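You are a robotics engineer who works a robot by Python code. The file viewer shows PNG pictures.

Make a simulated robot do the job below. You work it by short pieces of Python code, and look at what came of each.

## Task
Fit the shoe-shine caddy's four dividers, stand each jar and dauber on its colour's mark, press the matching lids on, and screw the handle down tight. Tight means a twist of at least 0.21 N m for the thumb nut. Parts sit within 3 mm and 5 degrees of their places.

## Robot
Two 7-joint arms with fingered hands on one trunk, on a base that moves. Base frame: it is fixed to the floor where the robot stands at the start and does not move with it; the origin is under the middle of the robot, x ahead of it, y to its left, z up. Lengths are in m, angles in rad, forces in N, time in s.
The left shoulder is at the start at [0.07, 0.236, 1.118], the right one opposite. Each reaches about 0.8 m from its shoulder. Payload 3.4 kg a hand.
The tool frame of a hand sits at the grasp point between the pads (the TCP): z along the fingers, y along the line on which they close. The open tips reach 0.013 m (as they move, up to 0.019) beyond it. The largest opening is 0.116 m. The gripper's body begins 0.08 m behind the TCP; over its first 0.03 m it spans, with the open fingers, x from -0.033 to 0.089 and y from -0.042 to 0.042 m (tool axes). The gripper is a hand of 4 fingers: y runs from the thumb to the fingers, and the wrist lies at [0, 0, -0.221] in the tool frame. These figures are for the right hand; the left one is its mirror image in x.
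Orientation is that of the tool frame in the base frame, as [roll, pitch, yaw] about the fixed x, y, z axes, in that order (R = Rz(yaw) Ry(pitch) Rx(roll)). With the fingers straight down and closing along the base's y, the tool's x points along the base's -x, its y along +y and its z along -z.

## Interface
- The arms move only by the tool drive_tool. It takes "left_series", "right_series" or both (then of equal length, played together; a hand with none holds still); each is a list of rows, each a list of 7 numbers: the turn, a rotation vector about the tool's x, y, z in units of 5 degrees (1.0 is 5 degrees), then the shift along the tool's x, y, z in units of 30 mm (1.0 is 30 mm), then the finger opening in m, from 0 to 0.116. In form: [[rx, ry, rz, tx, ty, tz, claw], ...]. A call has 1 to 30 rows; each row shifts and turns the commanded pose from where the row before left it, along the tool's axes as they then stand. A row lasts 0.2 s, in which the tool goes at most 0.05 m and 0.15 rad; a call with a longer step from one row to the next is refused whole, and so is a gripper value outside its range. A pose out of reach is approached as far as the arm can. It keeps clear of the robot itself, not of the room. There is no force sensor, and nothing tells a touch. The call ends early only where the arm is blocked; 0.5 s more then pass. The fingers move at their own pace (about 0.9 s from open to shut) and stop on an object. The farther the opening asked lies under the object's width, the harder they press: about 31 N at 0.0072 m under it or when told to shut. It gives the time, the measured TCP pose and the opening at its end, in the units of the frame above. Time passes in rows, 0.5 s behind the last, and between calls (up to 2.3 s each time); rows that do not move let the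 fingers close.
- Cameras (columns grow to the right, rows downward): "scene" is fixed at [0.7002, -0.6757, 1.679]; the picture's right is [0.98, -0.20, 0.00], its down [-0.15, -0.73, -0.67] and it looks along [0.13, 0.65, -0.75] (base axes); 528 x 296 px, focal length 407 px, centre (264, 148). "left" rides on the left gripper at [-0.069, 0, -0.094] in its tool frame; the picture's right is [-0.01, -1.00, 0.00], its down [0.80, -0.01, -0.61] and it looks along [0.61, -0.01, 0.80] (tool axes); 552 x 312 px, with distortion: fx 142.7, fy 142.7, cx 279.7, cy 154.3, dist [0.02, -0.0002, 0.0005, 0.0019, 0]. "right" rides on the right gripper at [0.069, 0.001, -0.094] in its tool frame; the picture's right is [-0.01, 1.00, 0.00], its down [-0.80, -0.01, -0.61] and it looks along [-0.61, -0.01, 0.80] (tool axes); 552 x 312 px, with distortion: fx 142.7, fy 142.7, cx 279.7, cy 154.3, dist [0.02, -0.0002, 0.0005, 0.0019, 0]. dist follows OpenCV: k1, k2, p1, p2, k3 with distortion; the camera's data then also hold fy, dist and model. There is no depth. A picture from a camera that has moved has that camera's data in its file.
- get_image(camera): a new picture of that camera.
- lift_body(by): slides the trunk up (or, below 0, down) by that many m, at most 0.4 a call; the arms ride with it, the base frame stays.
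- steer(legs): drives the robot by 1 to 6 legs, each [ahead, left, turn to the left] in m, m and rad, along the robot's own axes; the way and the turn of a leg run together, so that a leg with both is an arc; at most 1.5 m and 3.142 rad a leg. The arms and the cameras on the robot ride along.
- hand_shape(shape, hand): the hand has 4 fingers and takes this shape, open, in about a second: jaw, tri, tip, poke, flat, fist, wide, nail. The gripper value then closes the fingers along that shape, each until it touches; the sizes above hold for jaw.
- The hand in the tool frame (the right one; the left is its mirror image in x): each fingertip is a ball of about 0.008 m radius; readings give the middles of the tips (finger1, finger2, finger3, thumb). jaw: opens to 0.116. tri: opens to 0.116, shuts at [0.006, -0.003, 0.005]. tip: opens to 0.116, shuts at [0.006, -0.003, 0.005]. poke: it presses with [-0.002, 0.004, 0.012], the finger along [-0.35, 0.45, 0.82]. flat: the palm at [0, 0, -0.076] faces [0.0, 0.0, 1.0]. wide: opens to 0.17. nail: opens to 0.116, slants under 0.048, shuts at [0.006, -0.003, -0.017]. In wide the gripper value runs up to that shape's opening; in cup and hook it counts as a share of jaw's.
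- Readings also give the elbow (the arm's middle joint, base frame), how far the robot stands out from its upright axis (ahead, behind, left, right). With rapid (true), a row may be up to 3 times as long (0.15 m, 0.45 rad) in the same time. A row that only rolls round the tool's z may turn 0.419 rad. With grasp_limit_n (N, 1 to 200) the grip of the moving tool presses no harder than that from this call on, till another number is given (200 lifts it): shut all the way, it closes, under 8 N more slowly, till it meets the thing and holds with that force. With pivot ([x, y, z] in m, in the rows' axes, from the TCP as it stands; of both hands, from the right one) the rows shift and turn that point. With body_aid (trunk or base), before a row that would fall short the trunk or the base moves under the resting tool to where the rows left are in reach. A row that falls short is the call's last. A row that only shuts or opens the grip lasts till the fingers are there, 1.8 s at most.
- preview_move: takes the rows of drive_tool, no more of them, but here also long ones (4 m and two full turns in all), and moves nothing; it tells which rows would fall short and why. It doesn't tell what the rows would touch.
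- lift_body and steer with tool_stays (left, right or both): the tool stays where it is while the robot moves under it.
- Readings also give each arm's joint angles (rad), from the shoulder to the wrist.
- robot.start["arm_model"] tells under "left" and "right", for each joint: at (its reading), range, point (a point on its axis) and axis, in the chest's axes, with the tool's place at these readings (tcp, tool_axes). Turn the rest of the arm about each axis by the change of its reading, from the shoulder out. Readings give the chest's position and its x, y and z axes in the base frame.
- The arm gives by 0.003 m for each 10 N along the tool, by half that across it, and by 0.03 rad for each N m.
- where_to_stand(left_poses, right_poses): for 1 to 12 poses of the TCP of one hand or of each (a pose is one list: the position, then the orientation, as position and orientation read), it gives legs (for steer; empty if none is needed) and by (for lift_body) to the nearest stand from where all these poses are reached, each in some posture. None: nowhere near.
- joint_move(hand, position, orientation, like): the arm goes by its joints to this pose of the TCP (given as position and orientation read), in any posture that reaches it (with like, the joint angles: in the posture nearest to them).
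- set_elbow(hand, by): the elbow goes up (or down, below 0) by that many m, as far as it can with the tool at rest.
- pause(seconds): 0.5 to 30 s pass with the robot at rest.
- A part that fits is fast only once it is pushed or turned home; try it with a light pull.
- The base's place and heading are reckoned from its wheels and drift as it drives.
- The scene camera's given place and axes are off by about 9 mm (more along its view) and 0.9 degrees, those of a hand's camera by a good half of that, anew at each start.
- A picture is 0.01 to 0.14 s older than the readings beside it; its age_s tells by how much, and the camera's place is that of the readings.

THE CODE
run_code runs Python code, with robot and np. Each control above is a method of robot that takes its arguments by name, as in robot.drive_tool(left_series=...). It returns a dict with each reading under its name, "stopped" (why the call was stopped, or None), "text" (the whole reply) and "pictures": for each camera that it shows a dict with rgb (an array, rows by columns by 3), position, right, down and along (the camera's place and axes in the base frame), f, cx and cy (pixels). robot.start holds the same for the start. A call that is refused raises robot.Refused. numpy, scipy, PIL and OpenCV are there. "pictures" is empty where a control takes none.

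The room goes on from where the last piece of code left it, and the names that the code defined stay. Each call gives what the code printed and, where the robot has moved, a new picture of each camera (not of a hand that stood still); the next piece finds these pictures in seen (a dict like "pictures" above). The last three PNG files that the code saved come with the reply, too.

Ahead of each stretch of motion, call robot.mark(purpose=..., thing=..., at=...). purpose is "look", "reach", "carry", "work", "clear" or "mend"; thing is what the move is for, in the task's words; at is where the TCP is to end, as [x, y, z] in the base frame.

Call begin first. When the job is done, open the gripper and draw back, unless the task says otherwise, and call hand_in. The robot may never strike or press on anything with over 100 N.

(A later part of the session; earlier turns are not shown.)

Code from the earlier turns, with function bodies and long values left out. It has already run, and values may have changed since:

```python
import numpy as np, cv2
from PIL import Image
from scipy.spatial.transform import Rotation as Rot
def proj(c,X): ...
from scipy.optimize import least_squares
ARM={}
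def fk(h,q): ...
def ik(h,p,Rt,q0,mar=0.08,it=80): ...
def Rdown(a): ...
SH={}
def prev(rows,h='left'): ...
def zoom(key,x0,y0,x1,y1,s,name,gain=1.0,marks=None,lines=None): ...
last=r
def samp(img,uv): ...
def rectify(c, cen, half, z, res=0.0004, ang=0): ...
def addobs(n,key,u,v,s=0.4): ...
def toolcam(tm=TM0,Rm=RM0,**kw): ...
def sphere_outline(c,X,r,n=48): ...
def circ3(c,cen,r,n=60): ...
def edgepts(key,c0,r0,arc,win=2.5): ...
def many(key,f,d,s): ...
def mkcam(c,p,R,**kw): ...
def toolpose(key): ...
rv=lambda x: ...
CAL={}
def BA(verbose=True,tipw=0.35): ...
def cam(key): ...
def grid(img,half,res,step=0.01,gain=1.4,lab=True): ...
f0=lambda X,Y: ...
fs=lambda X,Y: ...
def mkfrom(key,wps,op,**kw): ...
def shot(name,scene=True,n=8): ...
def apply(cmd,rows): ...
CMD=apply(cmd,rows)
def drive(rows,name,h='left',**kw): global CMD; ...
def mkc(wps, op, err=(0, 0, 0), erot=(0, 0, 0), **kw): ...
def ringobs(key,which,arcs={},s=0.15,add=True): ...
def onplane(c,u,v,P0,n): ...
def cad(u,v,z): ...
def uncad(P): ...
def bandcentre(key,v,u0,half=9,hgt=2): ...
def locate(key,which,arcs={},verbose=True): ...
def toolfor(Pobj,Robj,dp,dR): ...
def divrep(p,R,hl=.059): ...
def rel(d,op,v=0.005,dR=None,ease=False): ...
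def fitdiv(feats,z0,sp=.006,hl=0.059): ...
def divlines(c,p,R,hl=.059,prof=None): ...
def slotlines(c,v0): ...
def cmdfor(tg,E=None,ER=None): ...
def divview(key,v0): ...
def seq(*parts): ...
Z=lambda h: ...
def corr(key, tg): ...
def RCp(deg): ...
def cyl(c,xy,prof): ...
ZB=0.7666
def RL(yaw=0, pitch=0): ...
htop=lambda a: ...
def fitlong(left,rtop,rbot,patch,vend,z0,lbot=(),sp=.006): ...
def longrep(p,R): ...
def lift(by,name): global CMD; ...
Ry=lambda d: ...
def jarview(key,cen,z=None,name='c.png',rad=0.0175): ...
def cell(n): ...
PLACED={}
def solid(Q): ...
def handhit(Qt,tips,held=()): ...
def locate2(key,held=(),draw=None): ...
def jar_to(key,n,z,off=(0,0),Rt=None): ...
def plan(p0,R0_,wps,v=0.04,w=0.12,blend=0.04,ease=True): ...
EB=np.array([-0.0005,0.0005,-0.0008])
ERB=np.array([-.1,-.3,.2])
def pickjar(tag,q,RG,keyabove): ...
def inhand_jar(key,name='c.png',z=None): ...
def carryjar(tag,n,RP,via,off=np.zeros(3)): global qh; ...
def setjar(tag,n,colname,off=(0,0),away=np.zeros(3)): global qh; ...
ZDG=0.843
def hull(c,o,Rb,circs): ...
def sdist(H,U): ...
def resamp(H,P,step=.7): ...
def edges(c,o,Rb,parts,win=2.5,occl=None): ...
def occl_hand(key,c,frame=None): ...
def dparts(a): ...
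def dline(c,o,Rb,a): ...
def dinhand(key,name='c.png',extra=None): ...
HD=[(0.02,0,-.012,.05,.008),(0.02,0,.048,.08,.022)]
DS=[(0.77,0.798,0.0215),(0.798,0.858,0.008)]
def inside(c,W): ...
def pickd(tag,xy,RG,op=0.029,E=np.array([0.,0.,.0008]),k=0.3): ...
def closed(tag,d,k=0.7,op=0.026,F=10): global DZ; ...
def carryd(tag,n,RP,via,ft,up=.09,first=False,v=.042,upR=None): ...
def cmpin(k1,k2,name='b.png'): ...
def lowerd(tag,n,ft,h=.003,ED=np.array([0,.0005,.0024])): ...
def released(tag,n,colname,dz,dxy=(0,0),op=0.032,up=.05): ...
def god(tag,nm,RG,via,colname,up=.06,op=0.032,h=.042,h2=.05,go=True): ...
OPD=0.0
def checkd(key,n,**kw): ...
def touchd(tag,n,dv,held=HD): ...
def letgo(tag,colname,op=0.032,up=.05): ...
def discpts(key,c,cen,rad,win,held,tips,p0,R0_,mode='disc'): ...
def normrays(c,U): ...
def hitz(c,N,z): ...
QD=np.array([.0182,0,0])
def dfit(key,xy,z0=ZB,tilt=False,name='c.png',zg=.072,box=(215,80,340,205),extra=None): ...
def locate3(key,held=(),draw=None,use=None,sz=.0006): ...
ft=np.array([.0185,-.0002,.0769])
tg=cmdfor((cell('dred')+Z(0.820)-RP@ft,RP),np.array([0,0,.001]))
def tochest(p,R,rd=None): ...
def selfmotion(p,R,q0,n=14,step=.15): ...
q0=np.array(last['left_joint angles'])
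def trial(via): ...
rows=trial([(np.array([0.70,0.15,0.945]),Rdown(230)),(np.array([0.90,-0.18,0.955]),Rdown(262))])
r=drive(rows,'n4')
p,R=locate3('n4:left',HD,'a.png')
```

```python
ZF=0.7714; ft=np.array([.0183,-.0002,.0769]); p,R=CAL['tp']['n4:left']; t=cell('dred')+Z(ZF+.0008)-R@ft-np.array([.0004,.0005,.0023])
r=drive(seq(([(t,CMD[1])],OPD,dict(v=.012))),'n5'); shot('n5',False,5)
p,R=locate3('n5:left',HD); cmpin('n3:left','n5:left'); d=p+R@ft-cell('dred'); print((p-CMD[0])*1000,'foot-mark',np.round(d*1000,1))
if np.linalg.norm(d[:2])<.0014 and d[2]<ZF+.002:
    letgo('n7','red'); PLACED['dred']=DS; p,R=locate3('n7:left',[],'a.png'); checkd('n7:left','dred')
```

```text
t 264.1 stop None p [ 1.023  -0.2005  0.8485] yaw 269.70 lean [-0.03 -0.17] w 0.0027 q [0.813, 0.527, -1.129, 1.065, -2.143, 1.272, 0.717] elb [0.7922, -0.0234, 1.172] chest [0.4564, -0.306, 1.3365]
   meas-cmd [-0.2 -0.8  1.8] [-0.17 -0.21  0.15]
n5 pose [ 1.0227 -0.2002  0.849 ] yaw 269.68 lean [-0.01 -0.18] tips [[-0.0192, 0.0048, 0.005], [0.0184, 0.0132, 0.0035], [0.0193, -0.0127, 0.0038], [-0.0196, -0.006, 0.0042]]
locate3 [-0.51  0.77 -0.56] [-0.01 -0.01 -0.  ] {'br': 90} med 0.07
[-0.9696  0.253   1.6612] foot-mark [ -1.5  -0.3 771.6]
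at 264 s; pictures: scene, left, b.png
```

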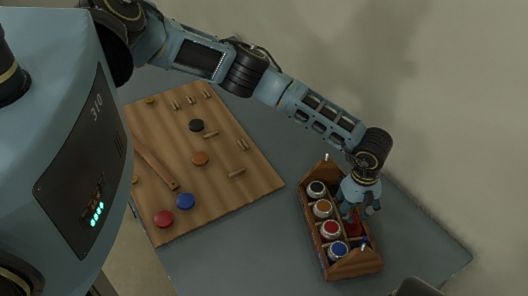

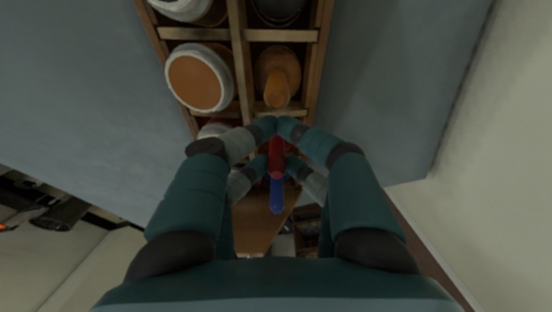

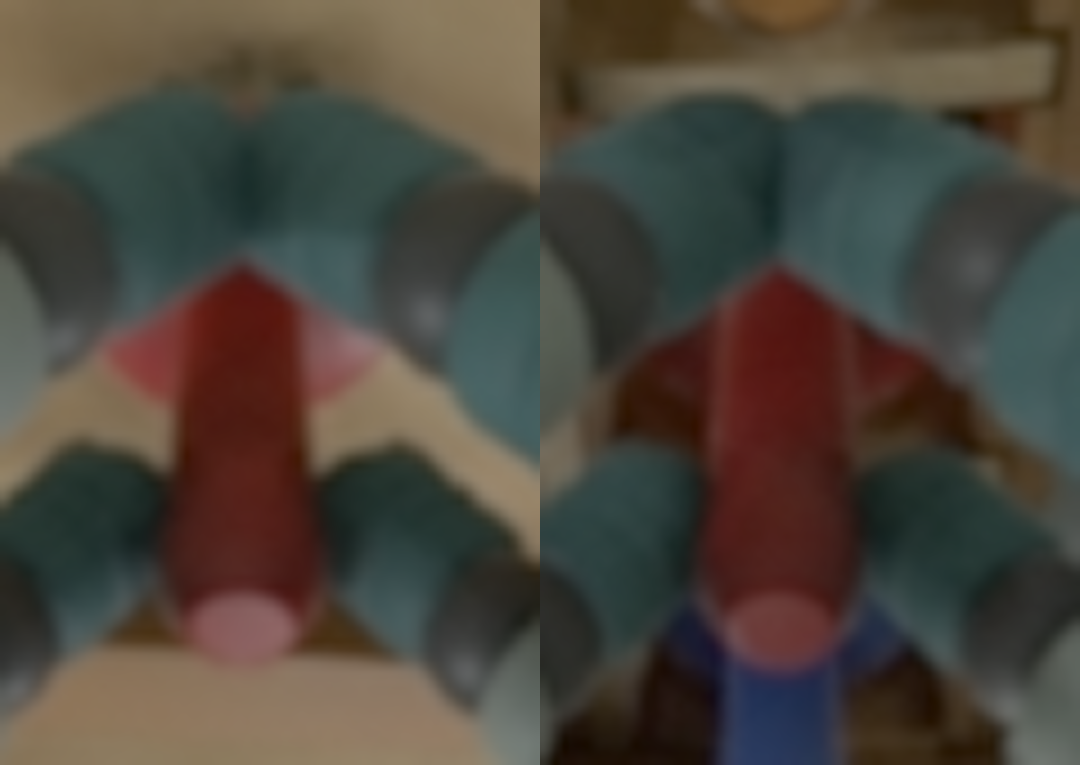

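```python
letgo('n7','red'); PLACED['dred']=DS; p,R=locate3('n7:left',[]); checkd('n7:left','dred'); checkd('n7:left','dblu',name='b.png',box=(215,110,340,235)); checkd('n7:left','dbr',name='a.png',box=(215,0,340,125))
```

```text
t 266.1 stop None p [ 1.0217 -0.1996  0.9007] yaw 269.70 lean [ 0.2  -0.29] w 0.0316 q [0.85, 0.618, -1.105, 1.253, -2.117, 1.391, 0.787] elb [0.7942, -0.0031, 1.1897] chest [0.4562, -0.3059, 1.3365]
   meas-cmd [-1.5  0.1  4. ] [-0.29 -0.45  0.15]
n7 pose [ 1.0221 -0.1993  0.9007] yaw 269.70 lean [ 0.24 -0.22] tips [[-0.0191, 0.0234, 0.0051], [0.0186, 0.0246, 0.0045], [0.0194, -0.0248, 0.0049], [-0.0184, -0.0243, 0.0048]]
locate3 [-0.03  0.3  -0.06] [-0.    0.    0.03] {'blk': 24, 'br': 90} med 0.08
dauber [ 1.0215 -0.2175] tilt [-0. -0.] foot [ 1.0215 -0.2175  0.7714] pts [48, 47] med 0.31
dred off [-2.3  0.2]
dauber [ 1.0223 -0.2762] tilt [-0. -0.] foot [ 1.0223 -0.2762  0.7714] pts [38, 61] med 0.23
dblu off [-1.3  1.1]
dauber [ 1.0234 -0.1575] tilt [ 0. -0.] foot [ 1.0234 -0.1575  0.7714] pts [127, 0] med 0.22
dbr off [-0.7  0.5]
at 266 s; pictures: scene, left, c.png, b.png, a.png
```

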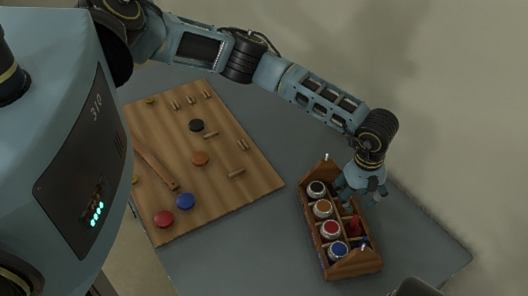

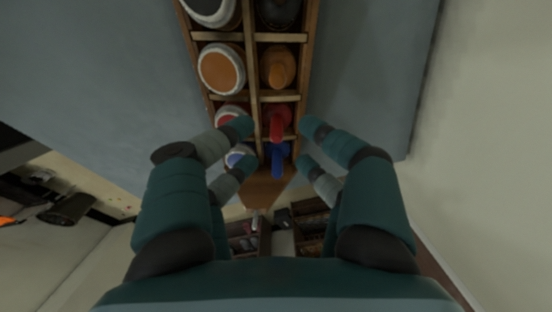

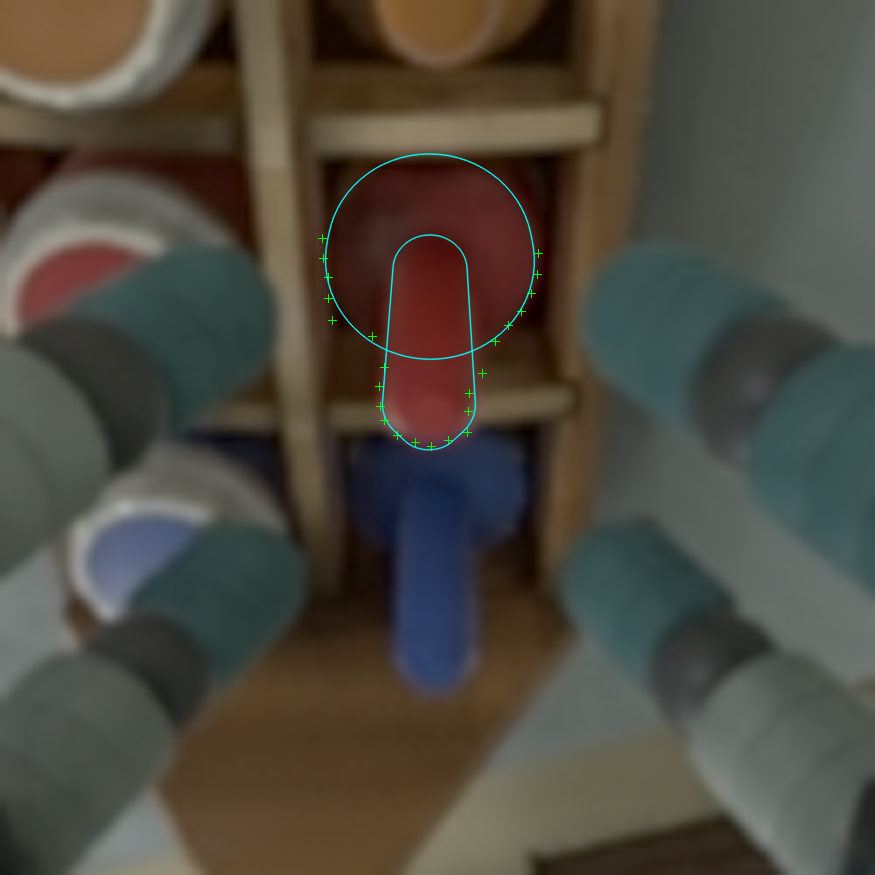

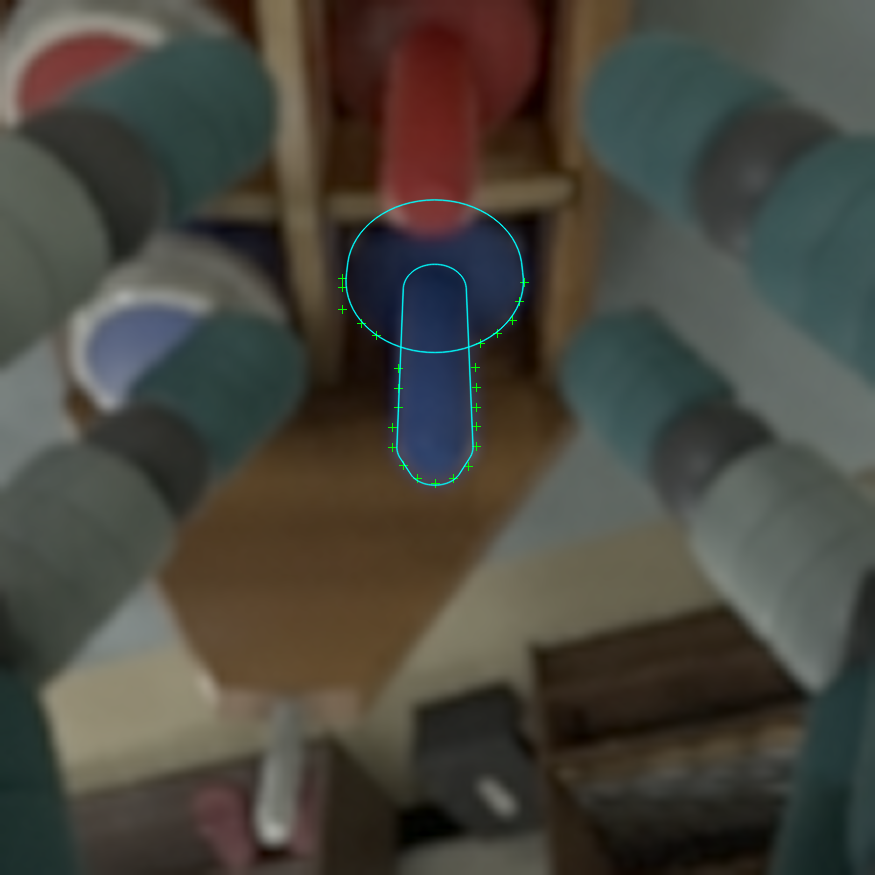

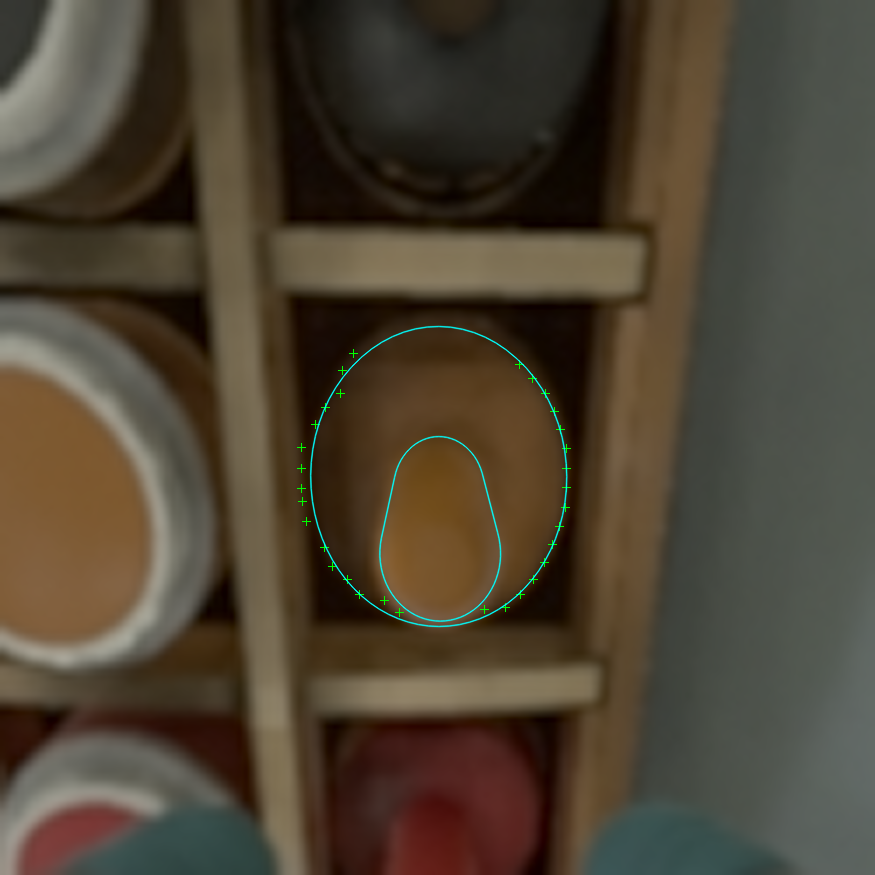

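```python
g=np.r_[1.0217,-0.2175,ZDG+.005]-Rdown(270)@np.array([.0185,0,0])
robot.mark(purpose='mend',thing='red dauber',at=g.tolist())
r=drive(seq(([(g-np.array([-.0002,-.0002,.002]),CMD[1])],0.028,dict(v=.016))),'o2'); shot('o2',False,5); p,R=locate3('o2:left',[]); q2=checkd('o2:left','dred'); d=R.T@(np.r_[q2,ZDG+.005]-p)-QD; print('handle-pinch',np.round(d*1000,1))
```

```text
t 267.6 stop None p [ 1.0208 -0.1989  0.8482] yaw 269.70 lean [ 0.09 -0.17] w 0.0297 q [0.81, 0.532, -1.136, 1.075, -2.142, 1.269, 0.726] elb [0.7913, -0.029, 1.1747] chest [0.4563, -0.306, 1.3365]
   meas-cmd [-1.1 -0.1  2.2] [-0.17 -0.34  0.15]
o2 pose [ 1.0216 -0.1992  0.8486] yaw 269.72 lean [ 0.11 -0.14] tips [[-0.0187, 0.0223, 0.0035], [0.0191, 0.0223, 0.004], [0.0191, -0.0227, 0.0039], [-0.019, -0.0219, 0.0038]]
locate3 [-1.12 -0.02 -0.33] [-0.05 -0.03  0.18] {'br': 90, 'blu': 16} med 0.13
dauber [ 1.0217 -0.217 ] tilt [-0. -0.] foot [ 1.0217 -0.217   0.7714] pts [39, 90] med 0.27
dred off [-2.1  0.7]
handle-pinch [-0.4 -1.3  0.3]
at 268 s; pictures: scene, left, c.png
```

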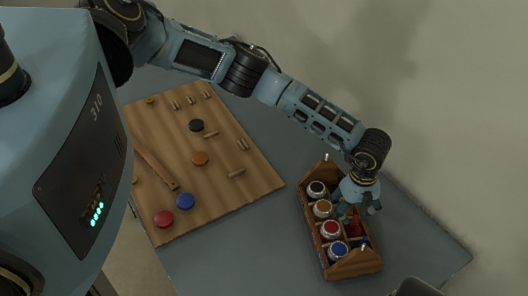

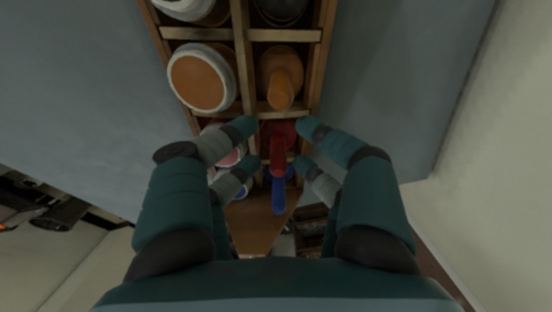

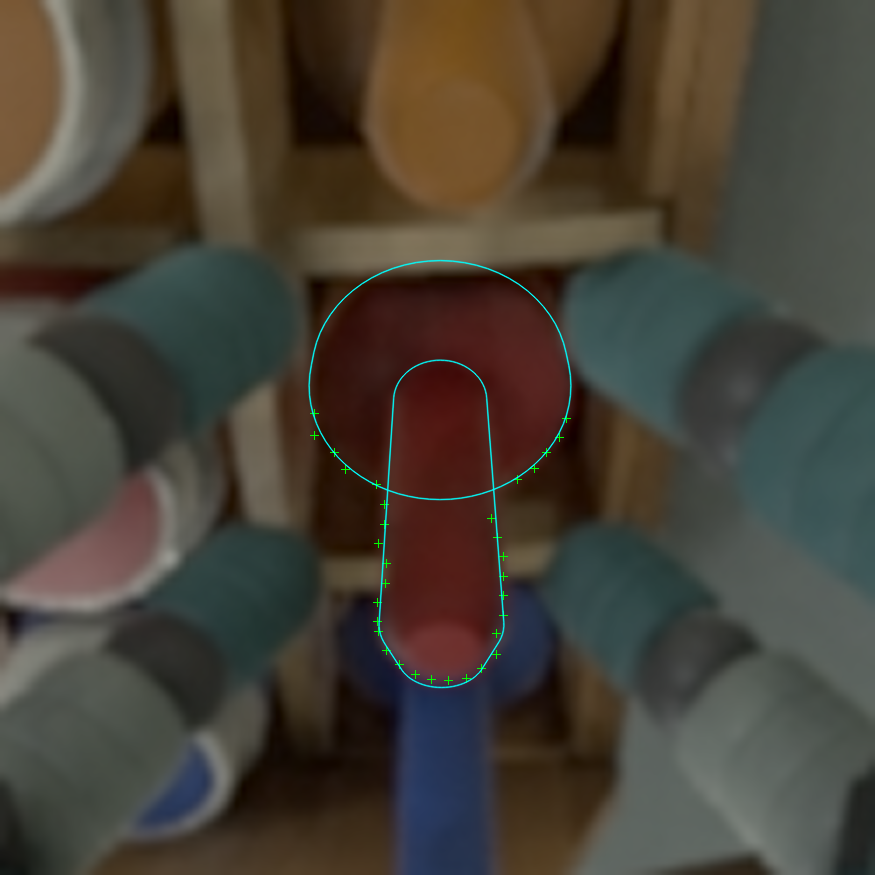

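```python
c0=CMD[0].copy(); ft=np.array([.0178,-.0004,p[2]-ZF]); t=cell('dred')+Z(ZF+.0008)-R@ft-np.array([-.0007,.0002,.0022]); print(t-c0)
c1=c0+[.001,0,0]
r=drive(seq(([(c1,CMD[1])],0.026),('grip',0.0),([(c1+Z(.003),CMD[1])],0.0),([(t+Z(.002),CMD[1])],0.0),([(t,CMD[1])],0.0)),'o3',grasp_limit_n=10); shot('o3',False,5)
p,R=locate3('o3:left',HD,use=['br']); cmpin('o2:left','o3:left'); d=p+R@ft-cell('dred'); print((p-CMD[0])*1000,'foot-mark',np.round(d*1000,1)); DZ=ft[2]; f1=dinhand('o3:left')
```

```text
[ 0.0021 -0.0011  0.0008]
t 270.0 stop None p [ 1.0228 -0.1997  0.8502] yaw 269.70 lean [ 0.09 -0.17] w 0.0024 q [0.817, 0.529, -1.134, 1.07, -2.14, 1.272, 0.723] elb [0.7899, -0.0281, 1.1741] chest [0.4564, -0.3061, 1.3365]
   meas-cmd [-1.2  0.2  3.4] [-0.17 -0.34  0.15]
o3 pose [ 1.023  -0.1997  0.8505] yaw 269.68 lean [ 0.08 -0.14] tips [[-0.0191, 0.0068, 0.0037], [0.0188, 0.0137, 0.0046], [0.0193, -0.0127, 0.0041], [-0.0188, -0.0037, 0.0042]]
locate3 [-0.45 -0.31 -0.93] [-0.01 -0.03  0.  ] {'br': 90} med 0.09
[-1.4664 -0.1878  2.7654] foot-mark [ -0.9  -0.3 772.8]
dauber [ 1.0223 -0.2177] tilt [-0.5 -0.3] foot [ 1.0226 -0.2183  0.7727] pts [9, 33] med 0.17
pinch in tool [17.6  0.2  4.9] foot in tool [18.1 -0.  76.9]
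at 270 s; pictures: scene, left, b.png, c.png
```

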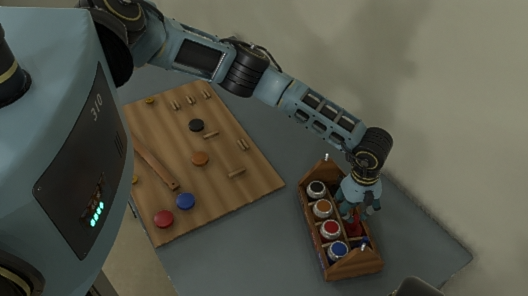

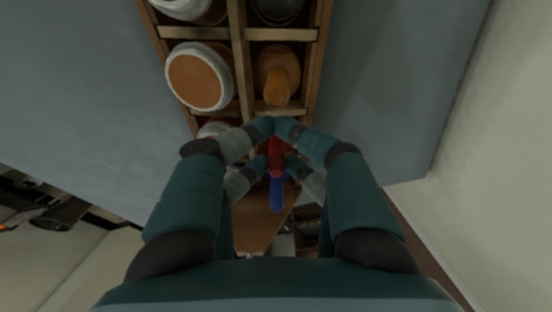

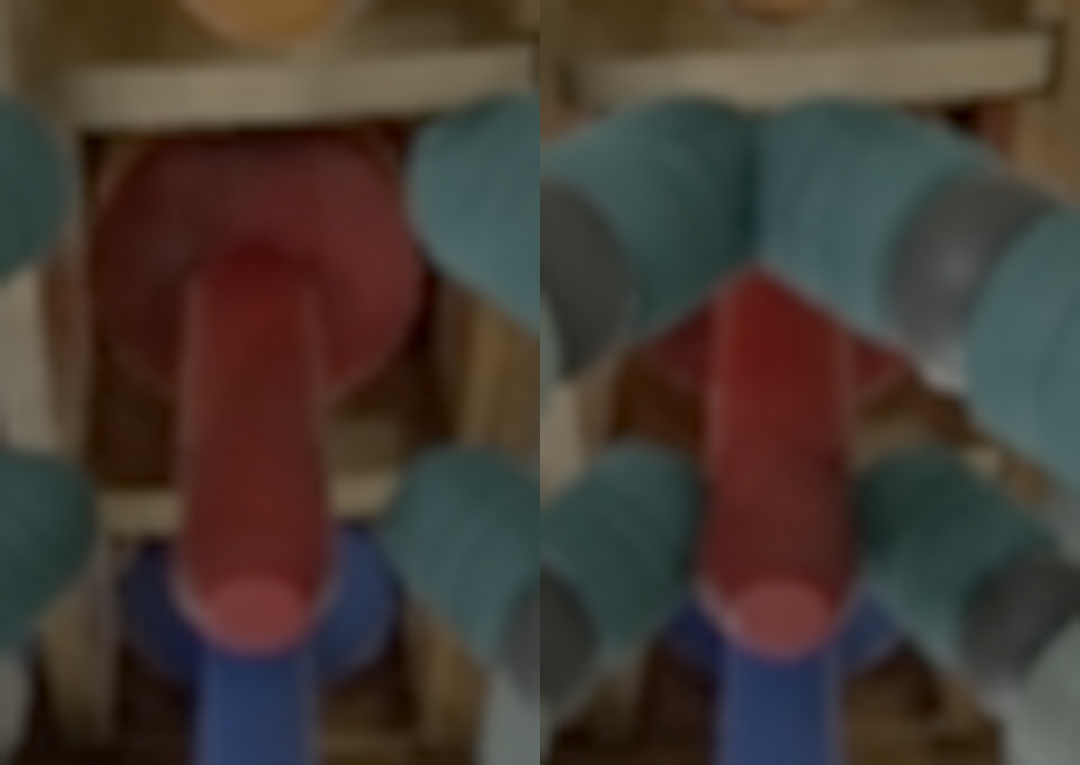

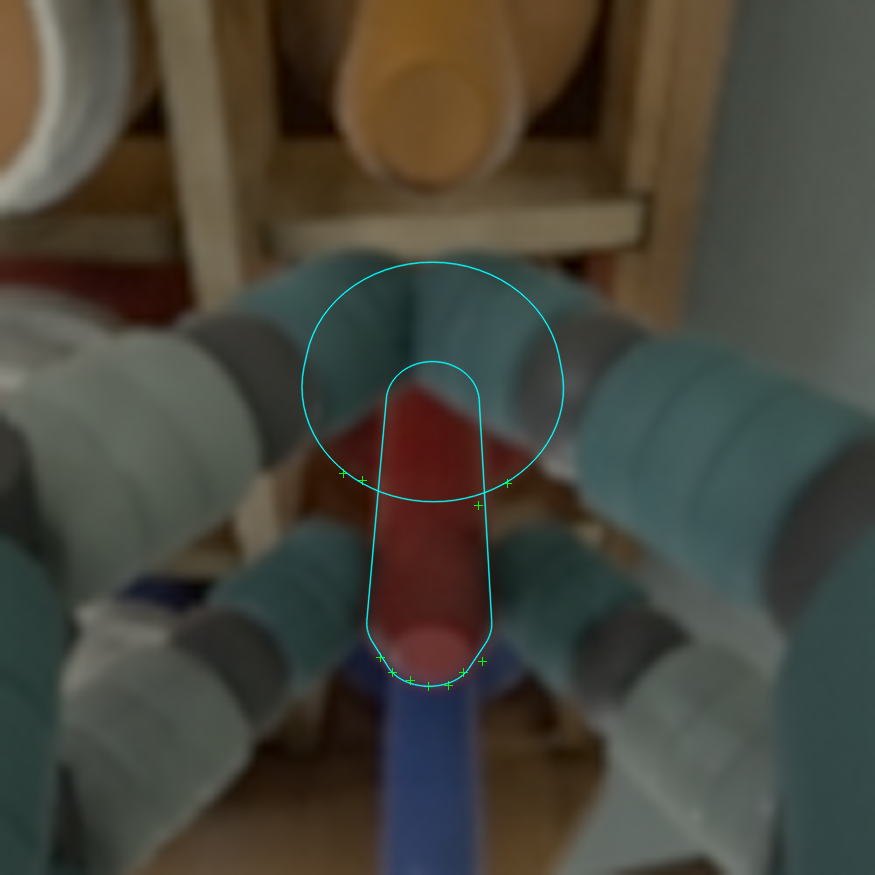

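```python
ft=np.array([.0178,0.0002,ft[2]])
r=drive(seq(([(CMD[0]+[.0012,0,-.0006],CMD[1])],0.0)),'o6'); shot('o6',False,5)
p,R=locate3('o6:left',HD,use=['br']); d=p+R@ft-cell('dred'); print((p-CMD[0])*1000,'foot-mark',np.round(d*1000,1))
if np.linalg.norm(d[:2])<.0012 and d[2]<ZF+.002:
    letgo('o7','red'); p,R=locate3('o7:left',[]); checkd('o7:left','dred')
```

```text
t 270.4 stop None p [ 1.0241 -0.2004  0.8496] yaw 269.70 lean [ 0.09 -0.17] w 0.0024 q [0.817, 0.527, -1.134, 1.065, -2.14, 1.271, 0.719] elb [0.7889, -0.0274, 1.1759] chest [0.4564, -0.306, 1.3365]
   meas-cmd [-1.1 -0.5  3.4] [-0.17 -0.34  0.15]
o6 pose [ 1.0237 -0.1992  0.8494] yaw 269.71 lean [ 0.08 -0.15] tips [[-0.0191, 0.0068, 0.0037], [0.0188, 0.0137, 0.0046], [0.0193, -0.0127, 0.0041], [-0.0188, -0.0037, 0.0042]]
locate3 [-0.95 -0.36 -0.56] [-0.01 -0.02  0.01] {'br': 90} med 0.07
[-2.375   0.2907  2.5994] foot-mark [ -1.2   0.1 772. ]
t 272.4 stop None p [ 1.0225 -0.1987  0.9007] yaw 269.70 lean [ 0.2  -0.17] w 0.033 q [0.853, 0.62, -1.11, 1.251, -2.112, 1.389, 0.785] elb [0.7932, -0.0048, 1.19] chest [0.4564, -0.306, 1.3365]
   meas-cmd [-2.7  1.2  4.5] [-0.17 -0.45  0.15]
o7 pose [ 1.0224 -0.1985  0.9006] yaw 269.70 lean [ 0.22 -0.15] tips [[-0.0192, 0.024, 0.0042], [0.0184, 0.0242, 0.0041], [0.0192, -0.0238, 0.0043], [-0.019, -0.0239, 0.0053]]
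locate3 [-0.02 -0.42 -0.59] [ 0.01 -0.01  0.02] {'blk': 24, 'br': 90, 'blu': 15} med 0.12
dauber [ 1.0228 -0.217 ] tilt [-0. -0.] foot [ 1.0228 -0.217   0.7714] pts [47, 48] med 0.29
dred off [-1.   0.7]
at 272 s; pictures: scene, left, c.png
```

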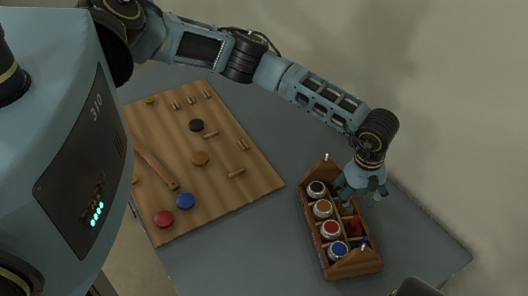

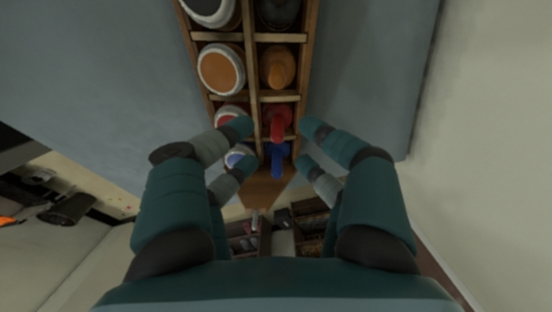

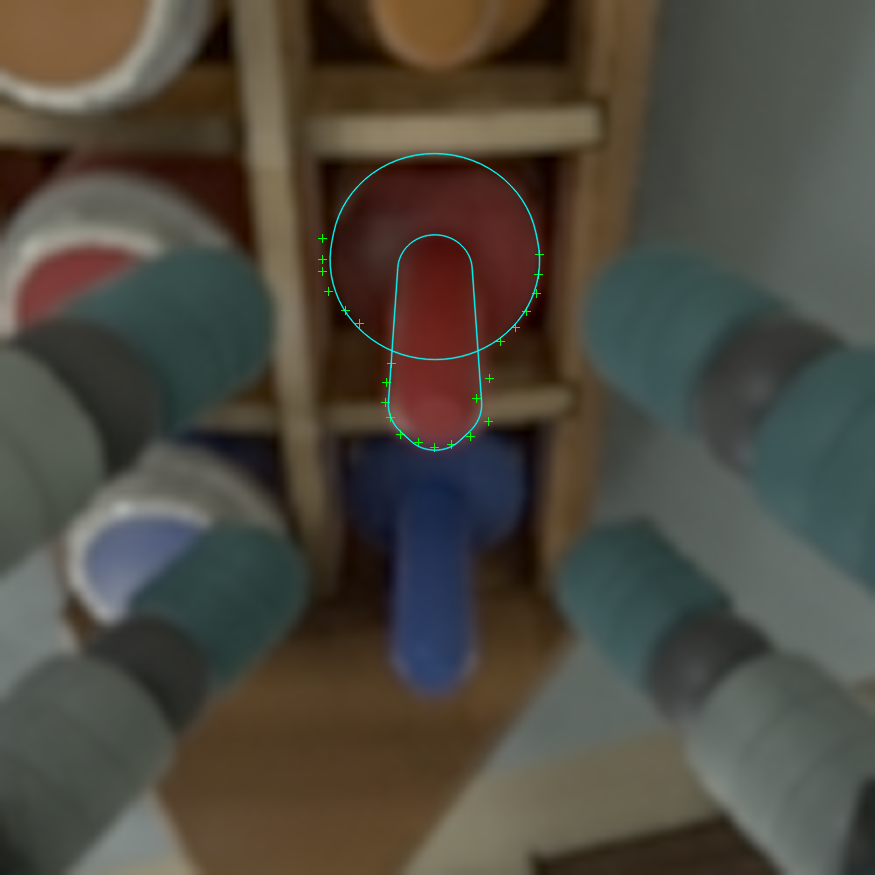

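```python
DPOS={'blk':np.array([1.0256,-0.0982]),'br':np.array([1.0234,-0.1575]),'red':np.array([1.0228,-0.217]),'blu':np.array([1.0225,-0.276])}
LP={'blk':np.array([.68,.24]),'br':np.array([.6786,.1025]),'blu':np.array([.627,-.036]),'red':np.array([.572,-.083])}
def lparts(a): return [[(0.0,a[0]),(a[1],a[0]),(a[2],a[3])]]
def lline(c,o,Rb,a): return [np.vstack([h,h[:1]]) for h in [hull(c,o,Rb,p)[0] for p in lparts(a)]]
AL=np.array([.0242,.011,.013,.0225])
views=[('n1:left','blk'),('n2:left','blk'),('n3a:left','blk'),('k2:left','blk'),('n1:left','br'),('n2:left','br'),('i1:left','br'),('i2:left','br'),('j1:left','br'),('j2:left','br'),('j2:left','blu'),('n2:left','blu'),('l1:left','red'),('l2:left','red'),('l4:left','red'),('l4:left','blu'),('j3:left','red'),('j3:left','blu')]
views=[v for v in views if v[0] in SH]
tiles=[]
for k,nm in views:
    c=cam(k); u,v=proj(c,np.r_[LP[nm],ZB+.007])[0]; x0_,y0_=int(np.clip(u-40,0,552-80)),int(np.clip(v-40,0,312-80))
    tiles.append(zoom(k,x0_,y0_,x0_+80,y0_+80,3,'t.png',1.4,lines=lline(c,np.r_[LP[nm],ZB],np.eye(3),AL)))
while len(tiles)%6: tiles.append(tiles[0]*0)
Image.fromarray(np.vstack([np.hstack(tiles[i:i+6]) for i in range(0,len(tiles),6)])).save('a.png'); print(views)
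```

```text
[('n1:left', 'blk'), ('n2:left', 'blk'), ('k2:left', 'blk'), ('n1:left', 'br'), ('n2:left', 'br'), ('i1:left', 'br'), ('i2:left', 'br'), ('j1:left', 'br'), ('j2:left', 'br'), ('j2:left', 'blu'), ('n2:left', 'blu'), ('l1:left', 'red'), ('l2:left', 'red'), ('l4:left', 'red'), ('l4:left', 'blu'), ('j3:left', 'red'), ('j3:left', 'blu')]
at 272 s; pictures: t.png, a.png
```

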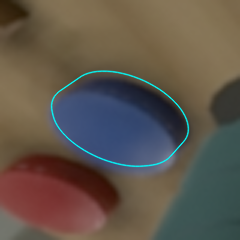

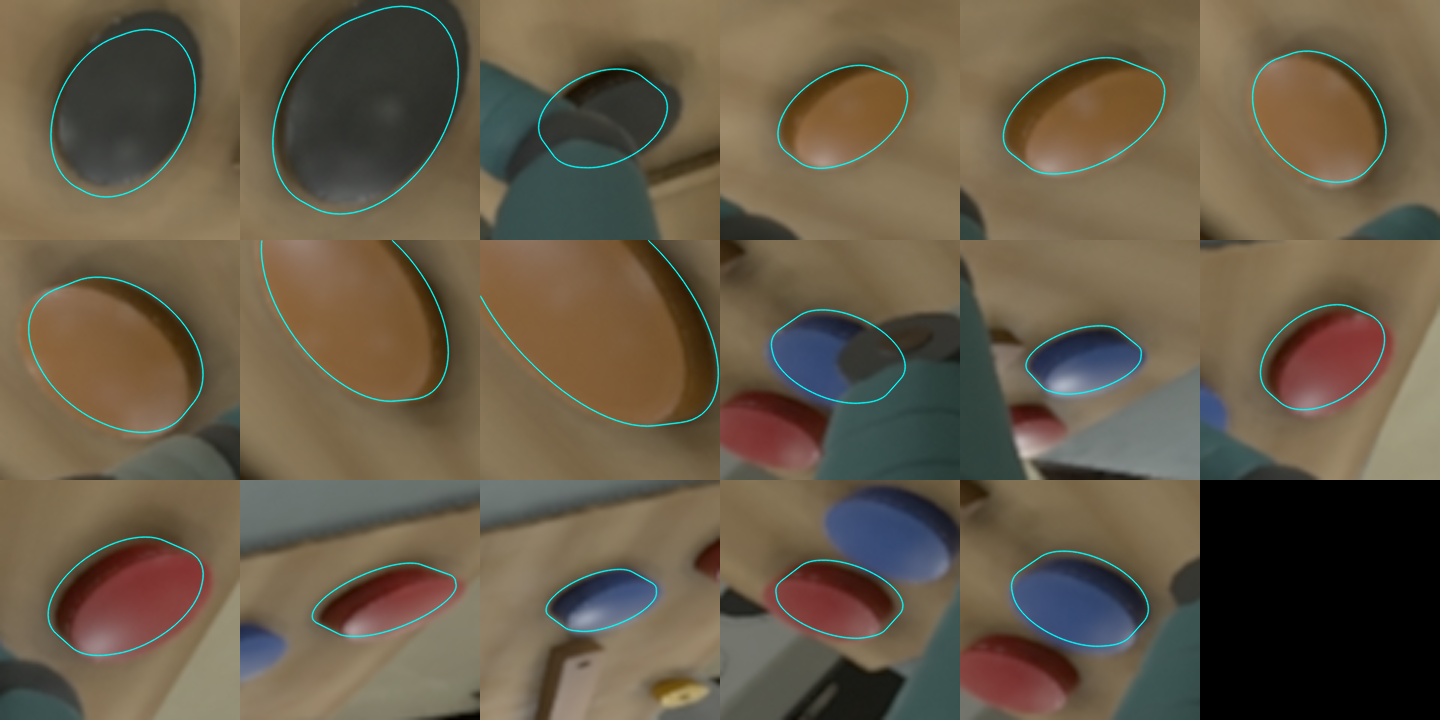

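```python
views=[v for v in views if v not in[('k2:left','blk'),('j2:left','blu')]]
LP['blk']=np.array([.684,.238]); LP['red']=np.array([.569,-.083])
names=list(LP); AL=np.array([.0242,.0125,.0135,.0235]); x=np.r_[AL,np.concatenate([LP[n] for n in names])]; x0=x.copy()
for win in(5,3,2,2):
    OB=[]
    for k,n in views:
        c=cam(k); i=4+2*names.index(n); OB.append((c,i,edges(c,np.r_[x[i:i+2],ZB],np.eye(3),lparts(x[:4]),win,occl_hand(k,c))))
    def f(x):
        e=np.concatenate([sdist(hull(c,np.r_[x[i:i+2],ZB],np.eye(3),p)[0],U) for c,i,Us in OB for p,U in zip(lparts(x[:4]),Us) if len(U)])/.3
        return np.r_[(x-x0)/.003,e/(1+e*e)**.35]
    o=least_squares(f,x,x_scale=1e-3); x=o.x
AL=x[:4].copy()
for i,n in enumerate(names): LP[n]=x[4+2*i:6+2*i].copy()
print(np.round(AL*1000,1),LP,np.median(np.abs(o.fun[12:]))*.3)
tiles=[]
for k,nm in [views[i] for i in(1,3,5,7,10,14)]:
    c=cam(k); u,v=proj(c,np.r_[LP[nm],ZB+.007])[0]; x0_,y0_=int(np.clip(u-42,0,552-84)),int(np.clip(v-42,0,312-84))
    tiles.append(zoom(k,x0_,y0_,x0_+84,y0_+84,6,'a.png',1.5,lines=lline(c,np.r_[LP[nm],ZB],np.eye(3),AL)))
Image.fromarray(np.vstack([np.hstack(tiles[i:i+3]) for i in range(0,len(tiles),3)])).save('a.png')
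```

```text
[23.9 14.2 13.5 23.5] {'blk': array([0.6828, 0.2425]), 'br': array([0.6784, 0.1026]), 'blu': array([ 0.627 , -0.0384]), 'red': array([ 0.5685, -0.0816])} 0.2946030985173602
at 272 s; pictures: a.png
```

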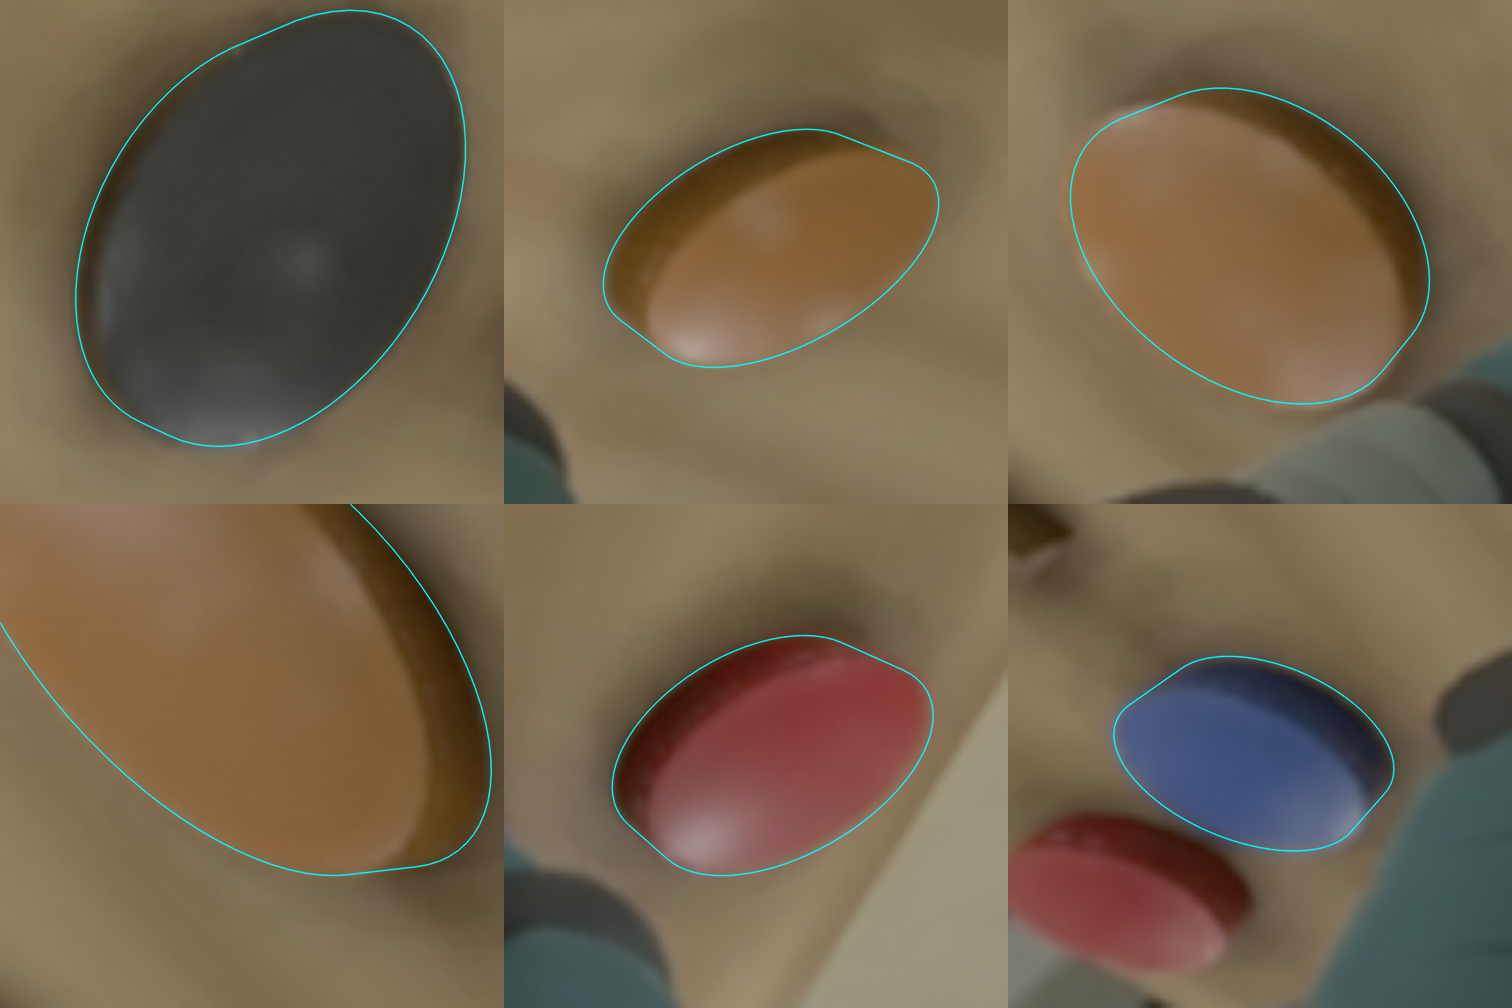

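```python
AL=np.array([.024,.0135,.0140,.0237]); ZLG=ZB+.015
def lfit(key,xy,z0=ZB,name='c.png',box=(215,70,340,195),extra=None,fitz=False,held=False):
    c=cam(key); oc0=occl_hand(key,c); x=np.r_[xy,z0]; x0=x.copy()
    oc=lambda W:oc0(W)|(extra(c,W) if extra is not None else False)
    for win in(4,2.5,2):
        Us=edges(c,x,np.eye(3),lparts(AL),win,oc)
        def f(x):
            e=sdist(hull(c,x,np.eye(3),lparts(AL)[0])[0],Us[0])/.3
            return np.r_[(x-x0)/np.array([.004,.004,.004 if fitz else 1e-6]),e/(1+e*e)**.35]
        o=least_squares(f,x,x_scale=1e-3); x=o.x
    print('lid',np.round(x,4),'pts',len(Us[0]),'med',round(np.median(np.abs(o.fun[3:]))*.3,2))
    zoom(key,*box,7,name,1.4,lines=lline(c,x,np.eye(3),AL)+[circ3(c,x+Z(.014),.024)],marks=Us[0][::4]); return x
def gol(tag,nm,RG,via,colname,op=0.052,h=.045,h2=.03,go=True):
    xy=LP[nm]; g=np.r_[xy,ZLG]; G=cmdfor((g+Z(h),RG),EB,ERB)
    rows=seq((via+[(G[0]+Z(h2),G[1]),G],op,dict(v=.044,w=.135,blend=.04))); print(len(rows)); r=prev(rows)
    if 'every row' not in r['text'] or not go: return
    robot.mark(purpose='reach',thing=colname+' lid',at=g.tolist())
    r=drive(rows,tag+'1'); shot(tag+'1'); return lfit(tag+'1:left',xy)[:2]
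RG=Rdown(242)
xy=gol('p','red',RG,[(np.array([0.90,-0.17,0.925]),Rdown(262)),(np.array([0.70,-0.10,0.875]),Rdown(248))],'red',h=.042,h2=.018)
```

```text
15
preview: left hand would fall short: row 11, 12, 13 (row 11: joint 5 at its end (1 is at the shoulder); short by 0.032 m and 0.017 rad; another posture of the arm reaches the last pose; with body_aid the robot looks for a place from which the rows are in reach)
left fingertips at the last pose, as now bent (base frame): [[0.555, -0.056, 0.82], [0.538, -0.089, 0.82], [0.58, -0.112, 0.82], [0.598, -0.078, 0.819]]
at 272 s; pictures: scene
```

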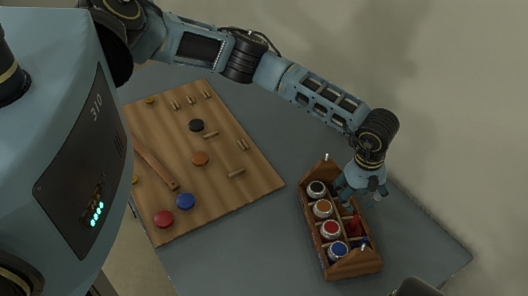

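```python
for via,h2 in [([((0.90,-0.17,0.92),262),((0.70,-0.07,0.85),248)],.008),([((0.90,-0.15,0.92),262),((0.70,-0.02,0.85),248)],.008),([((0.90,-0.15,0.92),262),((0.66,0.0,0.85),248)],.012),([((0.88,-0.15,0.91),262),((0.72,-0.10,0.835),248)],.004)]:
    gol('p','red',RG,[(np.array(a),Rdown(b)) for a,b in via],'red',h=.04,h2=h2,go=False)
selfmotion(np.r_[LP['red'],ZLG+.04],RG,[0.6,1.4,-1.7,2.3,-2.5,0.9,0.8])
```

```text
15
preview: left hand would fall short: row 11, 12, 13, 15 (row 11: joint 5 at its end (1 is at the shoulder); short by 0.029 m and 0.017 rad; another posture of the arm reaches the last pose; with body_aid the robot looks for a place from which the rows are in reach)
left fingertips at the last pose, as now bent (base frame): [[0.556, -0.056, 0.818], [0.538, -0.09, 0.818], [0.58, -0.112, 0.818], [0.598, -0.079, 0.817]]
16
preview: left hand would fall short: row 12, 13, 14, 15 (row 12: joint 1, 5 at its end (1 is at the shoulder); short by 0.023 m and 0.017 rad; another posture of the arm reaches the last pose; with body_aid the robot looks for a place from which the rows are in reach)
left fingertips at the last pose, as now bent (base frame): [[0.556, -0.056, 0.818], [0.538, -0.09, 0.818], [0.581, -0.112, 0.818], [0.598, -0.079, 0.817]]
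16
preview: left hand would fall short: row 12, 13, 14 (row 12: joint 1, 5 at its end (1 is at the shoulder); short by 0.025 m and 0.017 rad; another posture of the arm reaches the last pose; with body_aid the robot looks for a place from which the rows are in reach)
left fingertips at the last pose, as now bent (base frame): [[0.556, -0.056, 0.818], [0.538, -0.09, 0.818], [0.58, -0.112, 0.818], [0.598, -0.079, 0.817]]
15
preview: left hand would fall short: row 11, 12, 13, 14 (row 11: joint 5 at its end (1 is at the shoulder); short by 0.023 m and 0.017 rad; another posture of the arm reaches the last pose; with body_aid the robot looks for a place from which the rows are in reach)
left fingertips at the last pose, as now bent (base frame): [[0.556, -0.056, 0.818], [0.538, -0.09, 0.818], [0.58, -0.112, 0.818], [0.598, -0.079, 0.817]]
[-1.15  0.64  0.    2.27 -2.86  1.07  0.25] start
at 272 s; pictures: scene
```

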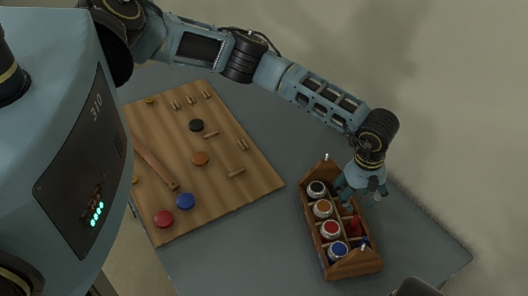

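```python
rng=ARM['left']['rng']; rs=np.random.RandomState(0)
def sols(p,R,n=60,dz=0,mar=.02):
    pc,Rc,C=tochest(np.array(p)-Z(dz),R); out=[]
    for i in range(n):
        q,e,pts=ik('left',pc,Rc,rs.uniform(rng[:,0],rng[:,1]),mar=mar)
        if e<5e-4: out.append((q,C@pts[3]+last['chest position']+Z(dz),np.min(np.minimum(q-rng[:,0],rng[:,1]-q))))
    return out
def showsols(p,R,**kw):
    o=sols(p,R,**kw)
    for sg in(1,-1):
        L=sorted([s for s in o if np.sign(s[0][5])==sg],key=lambda s:-s[2])
        for s in L[:3]: print('  ',sg,np.round(s[0],2),np.round(s[1],2),round(s[2],2))
for nm,p_,yaw in[('red lid',np.r_[LP['red'],ZLG],242),('red lid',np.r_[LP['red'],ZLG],62),('blue lid',np.r_[LP['blu'],ZLG],275),('nut1',np.r_[.4907,.062,.782],200),('handle',np.r_[.536,.133,.782],300),('nut2',np.r_[.5432,.3865,.782],240)]:
    print(nm,yaw); showsols(p_,Rdown(yaw))
```

```text
red lid 242
code5:29: RuntimeWarning: divide by zero encountered in scalar divide
  s=min(1,0.4/np.abs(dq).max()); q=np.clip(q+s*dq,rng[:,0]+mar,rng[:,1]-mar)
   -1 [ 0.48  1.09 -2.15  2.12 -0.05 -0.97 -1.53] [0.69 0.12 1.2 ] 0.4
   -1 [-0.31  1.15 -1.28  2.12 -0.04 -0.95 -1.91] [0.6  0.15 1.2 ] 0.4
   -1 [ 0.1   1.16 -1.72  2.12 -0.05 -0.96 -1.73] [0.65 0.14 1.2 ] 0.4
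red lid 62
   -1 [ 0.31  1.13 -1.96  2.12 -0.05 -0.96  1.52] [0.67 0.13 1.2 ] 0.4
   -1 [ 0.22  1.15 -1.86  2.12 -0.05 -0.96  1.47] [0.66 0.13 1.2 ] 0.4
   -1 [-0.5   1.11 -1.05  2.12 -0.04 -0.95  1.13] [0.58 0.15 1.2 ] 0.4
blue lid 275
   -1 [ 0.42  1.29 -1.92  2.08  0.12 -0.77 -1.23] [0.67 0.15 1.24] 0.43
   -1 [ 0.6   1.27 -2.12  2.08  0.1  -0.77 -1.16] [0.69 0.14 1.24] 0.43
   -1 [ 0.21  1.31 -1.69  2.08  0.13 -0.78 -1.3 ] [0.66 0.15 1.24] 0.43
nut1 200
   1 [2.64 1.77 1.73 1.92 2.53 0.63 1.07] [0.61 0.17 1.26] 0.32
   1 [-0.99  1.32 -0.86  1.92  2.58  0.57  0.91] [0.58 0.17 1.27] 0.16
   1 [-1.08  1.3  -0.76  1.92  2.6   0.55  0.87] [0.57 0.18 1.27] 0.08
   -1 [ 2.41  1.78  1.99  1.92 -0.59 -0.6  -2.13] [0.6  0.17 1.27] 0.56
   -1 [ 2.36  1.79  2.04  1.92 -0.59 -0.6  -2.15] [0.59 0.17 1.27] 0.52
   -1 [-0.81  1.35 -1.06  1.92 -0.58 -0.59 -2.16] [0.59 0.17 1.27] 0.34
handle 300
   1 [ 0.55  0.    2.46  1.8   2.8   1.36 -1.7 ] [ 0.7  -0.11  1.09] 0.07
   1 [ 0.59  0.05  2.51  1.8   2.75  1.34 -1.75] [ 0.72 -0.09  1.1 ] 0.06
   1 [-1.11  1.46 -0.69  1.8   2.44  0.36  2.93] [0.61 0.18 1.3 ] 0.05
   -1 [-0.5   1.5  -1.34  1.8  -0.76 -0.4  -0.1 ] [0.63 0.17 1.29] 0.65
   -1 [-0.52  1.5  -1.32  1.8  -0.76 -0.4  -0.1 ] [0.63 0.17 1.29] 0.63
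   -1 [-0.63  1.49 -1.2   1.8  -0.75 -0.39 -0.12] [0.63 0.17 1.29] 0.52
nut2 240
at 272 s; pictures: none, as the robot has not moved
```

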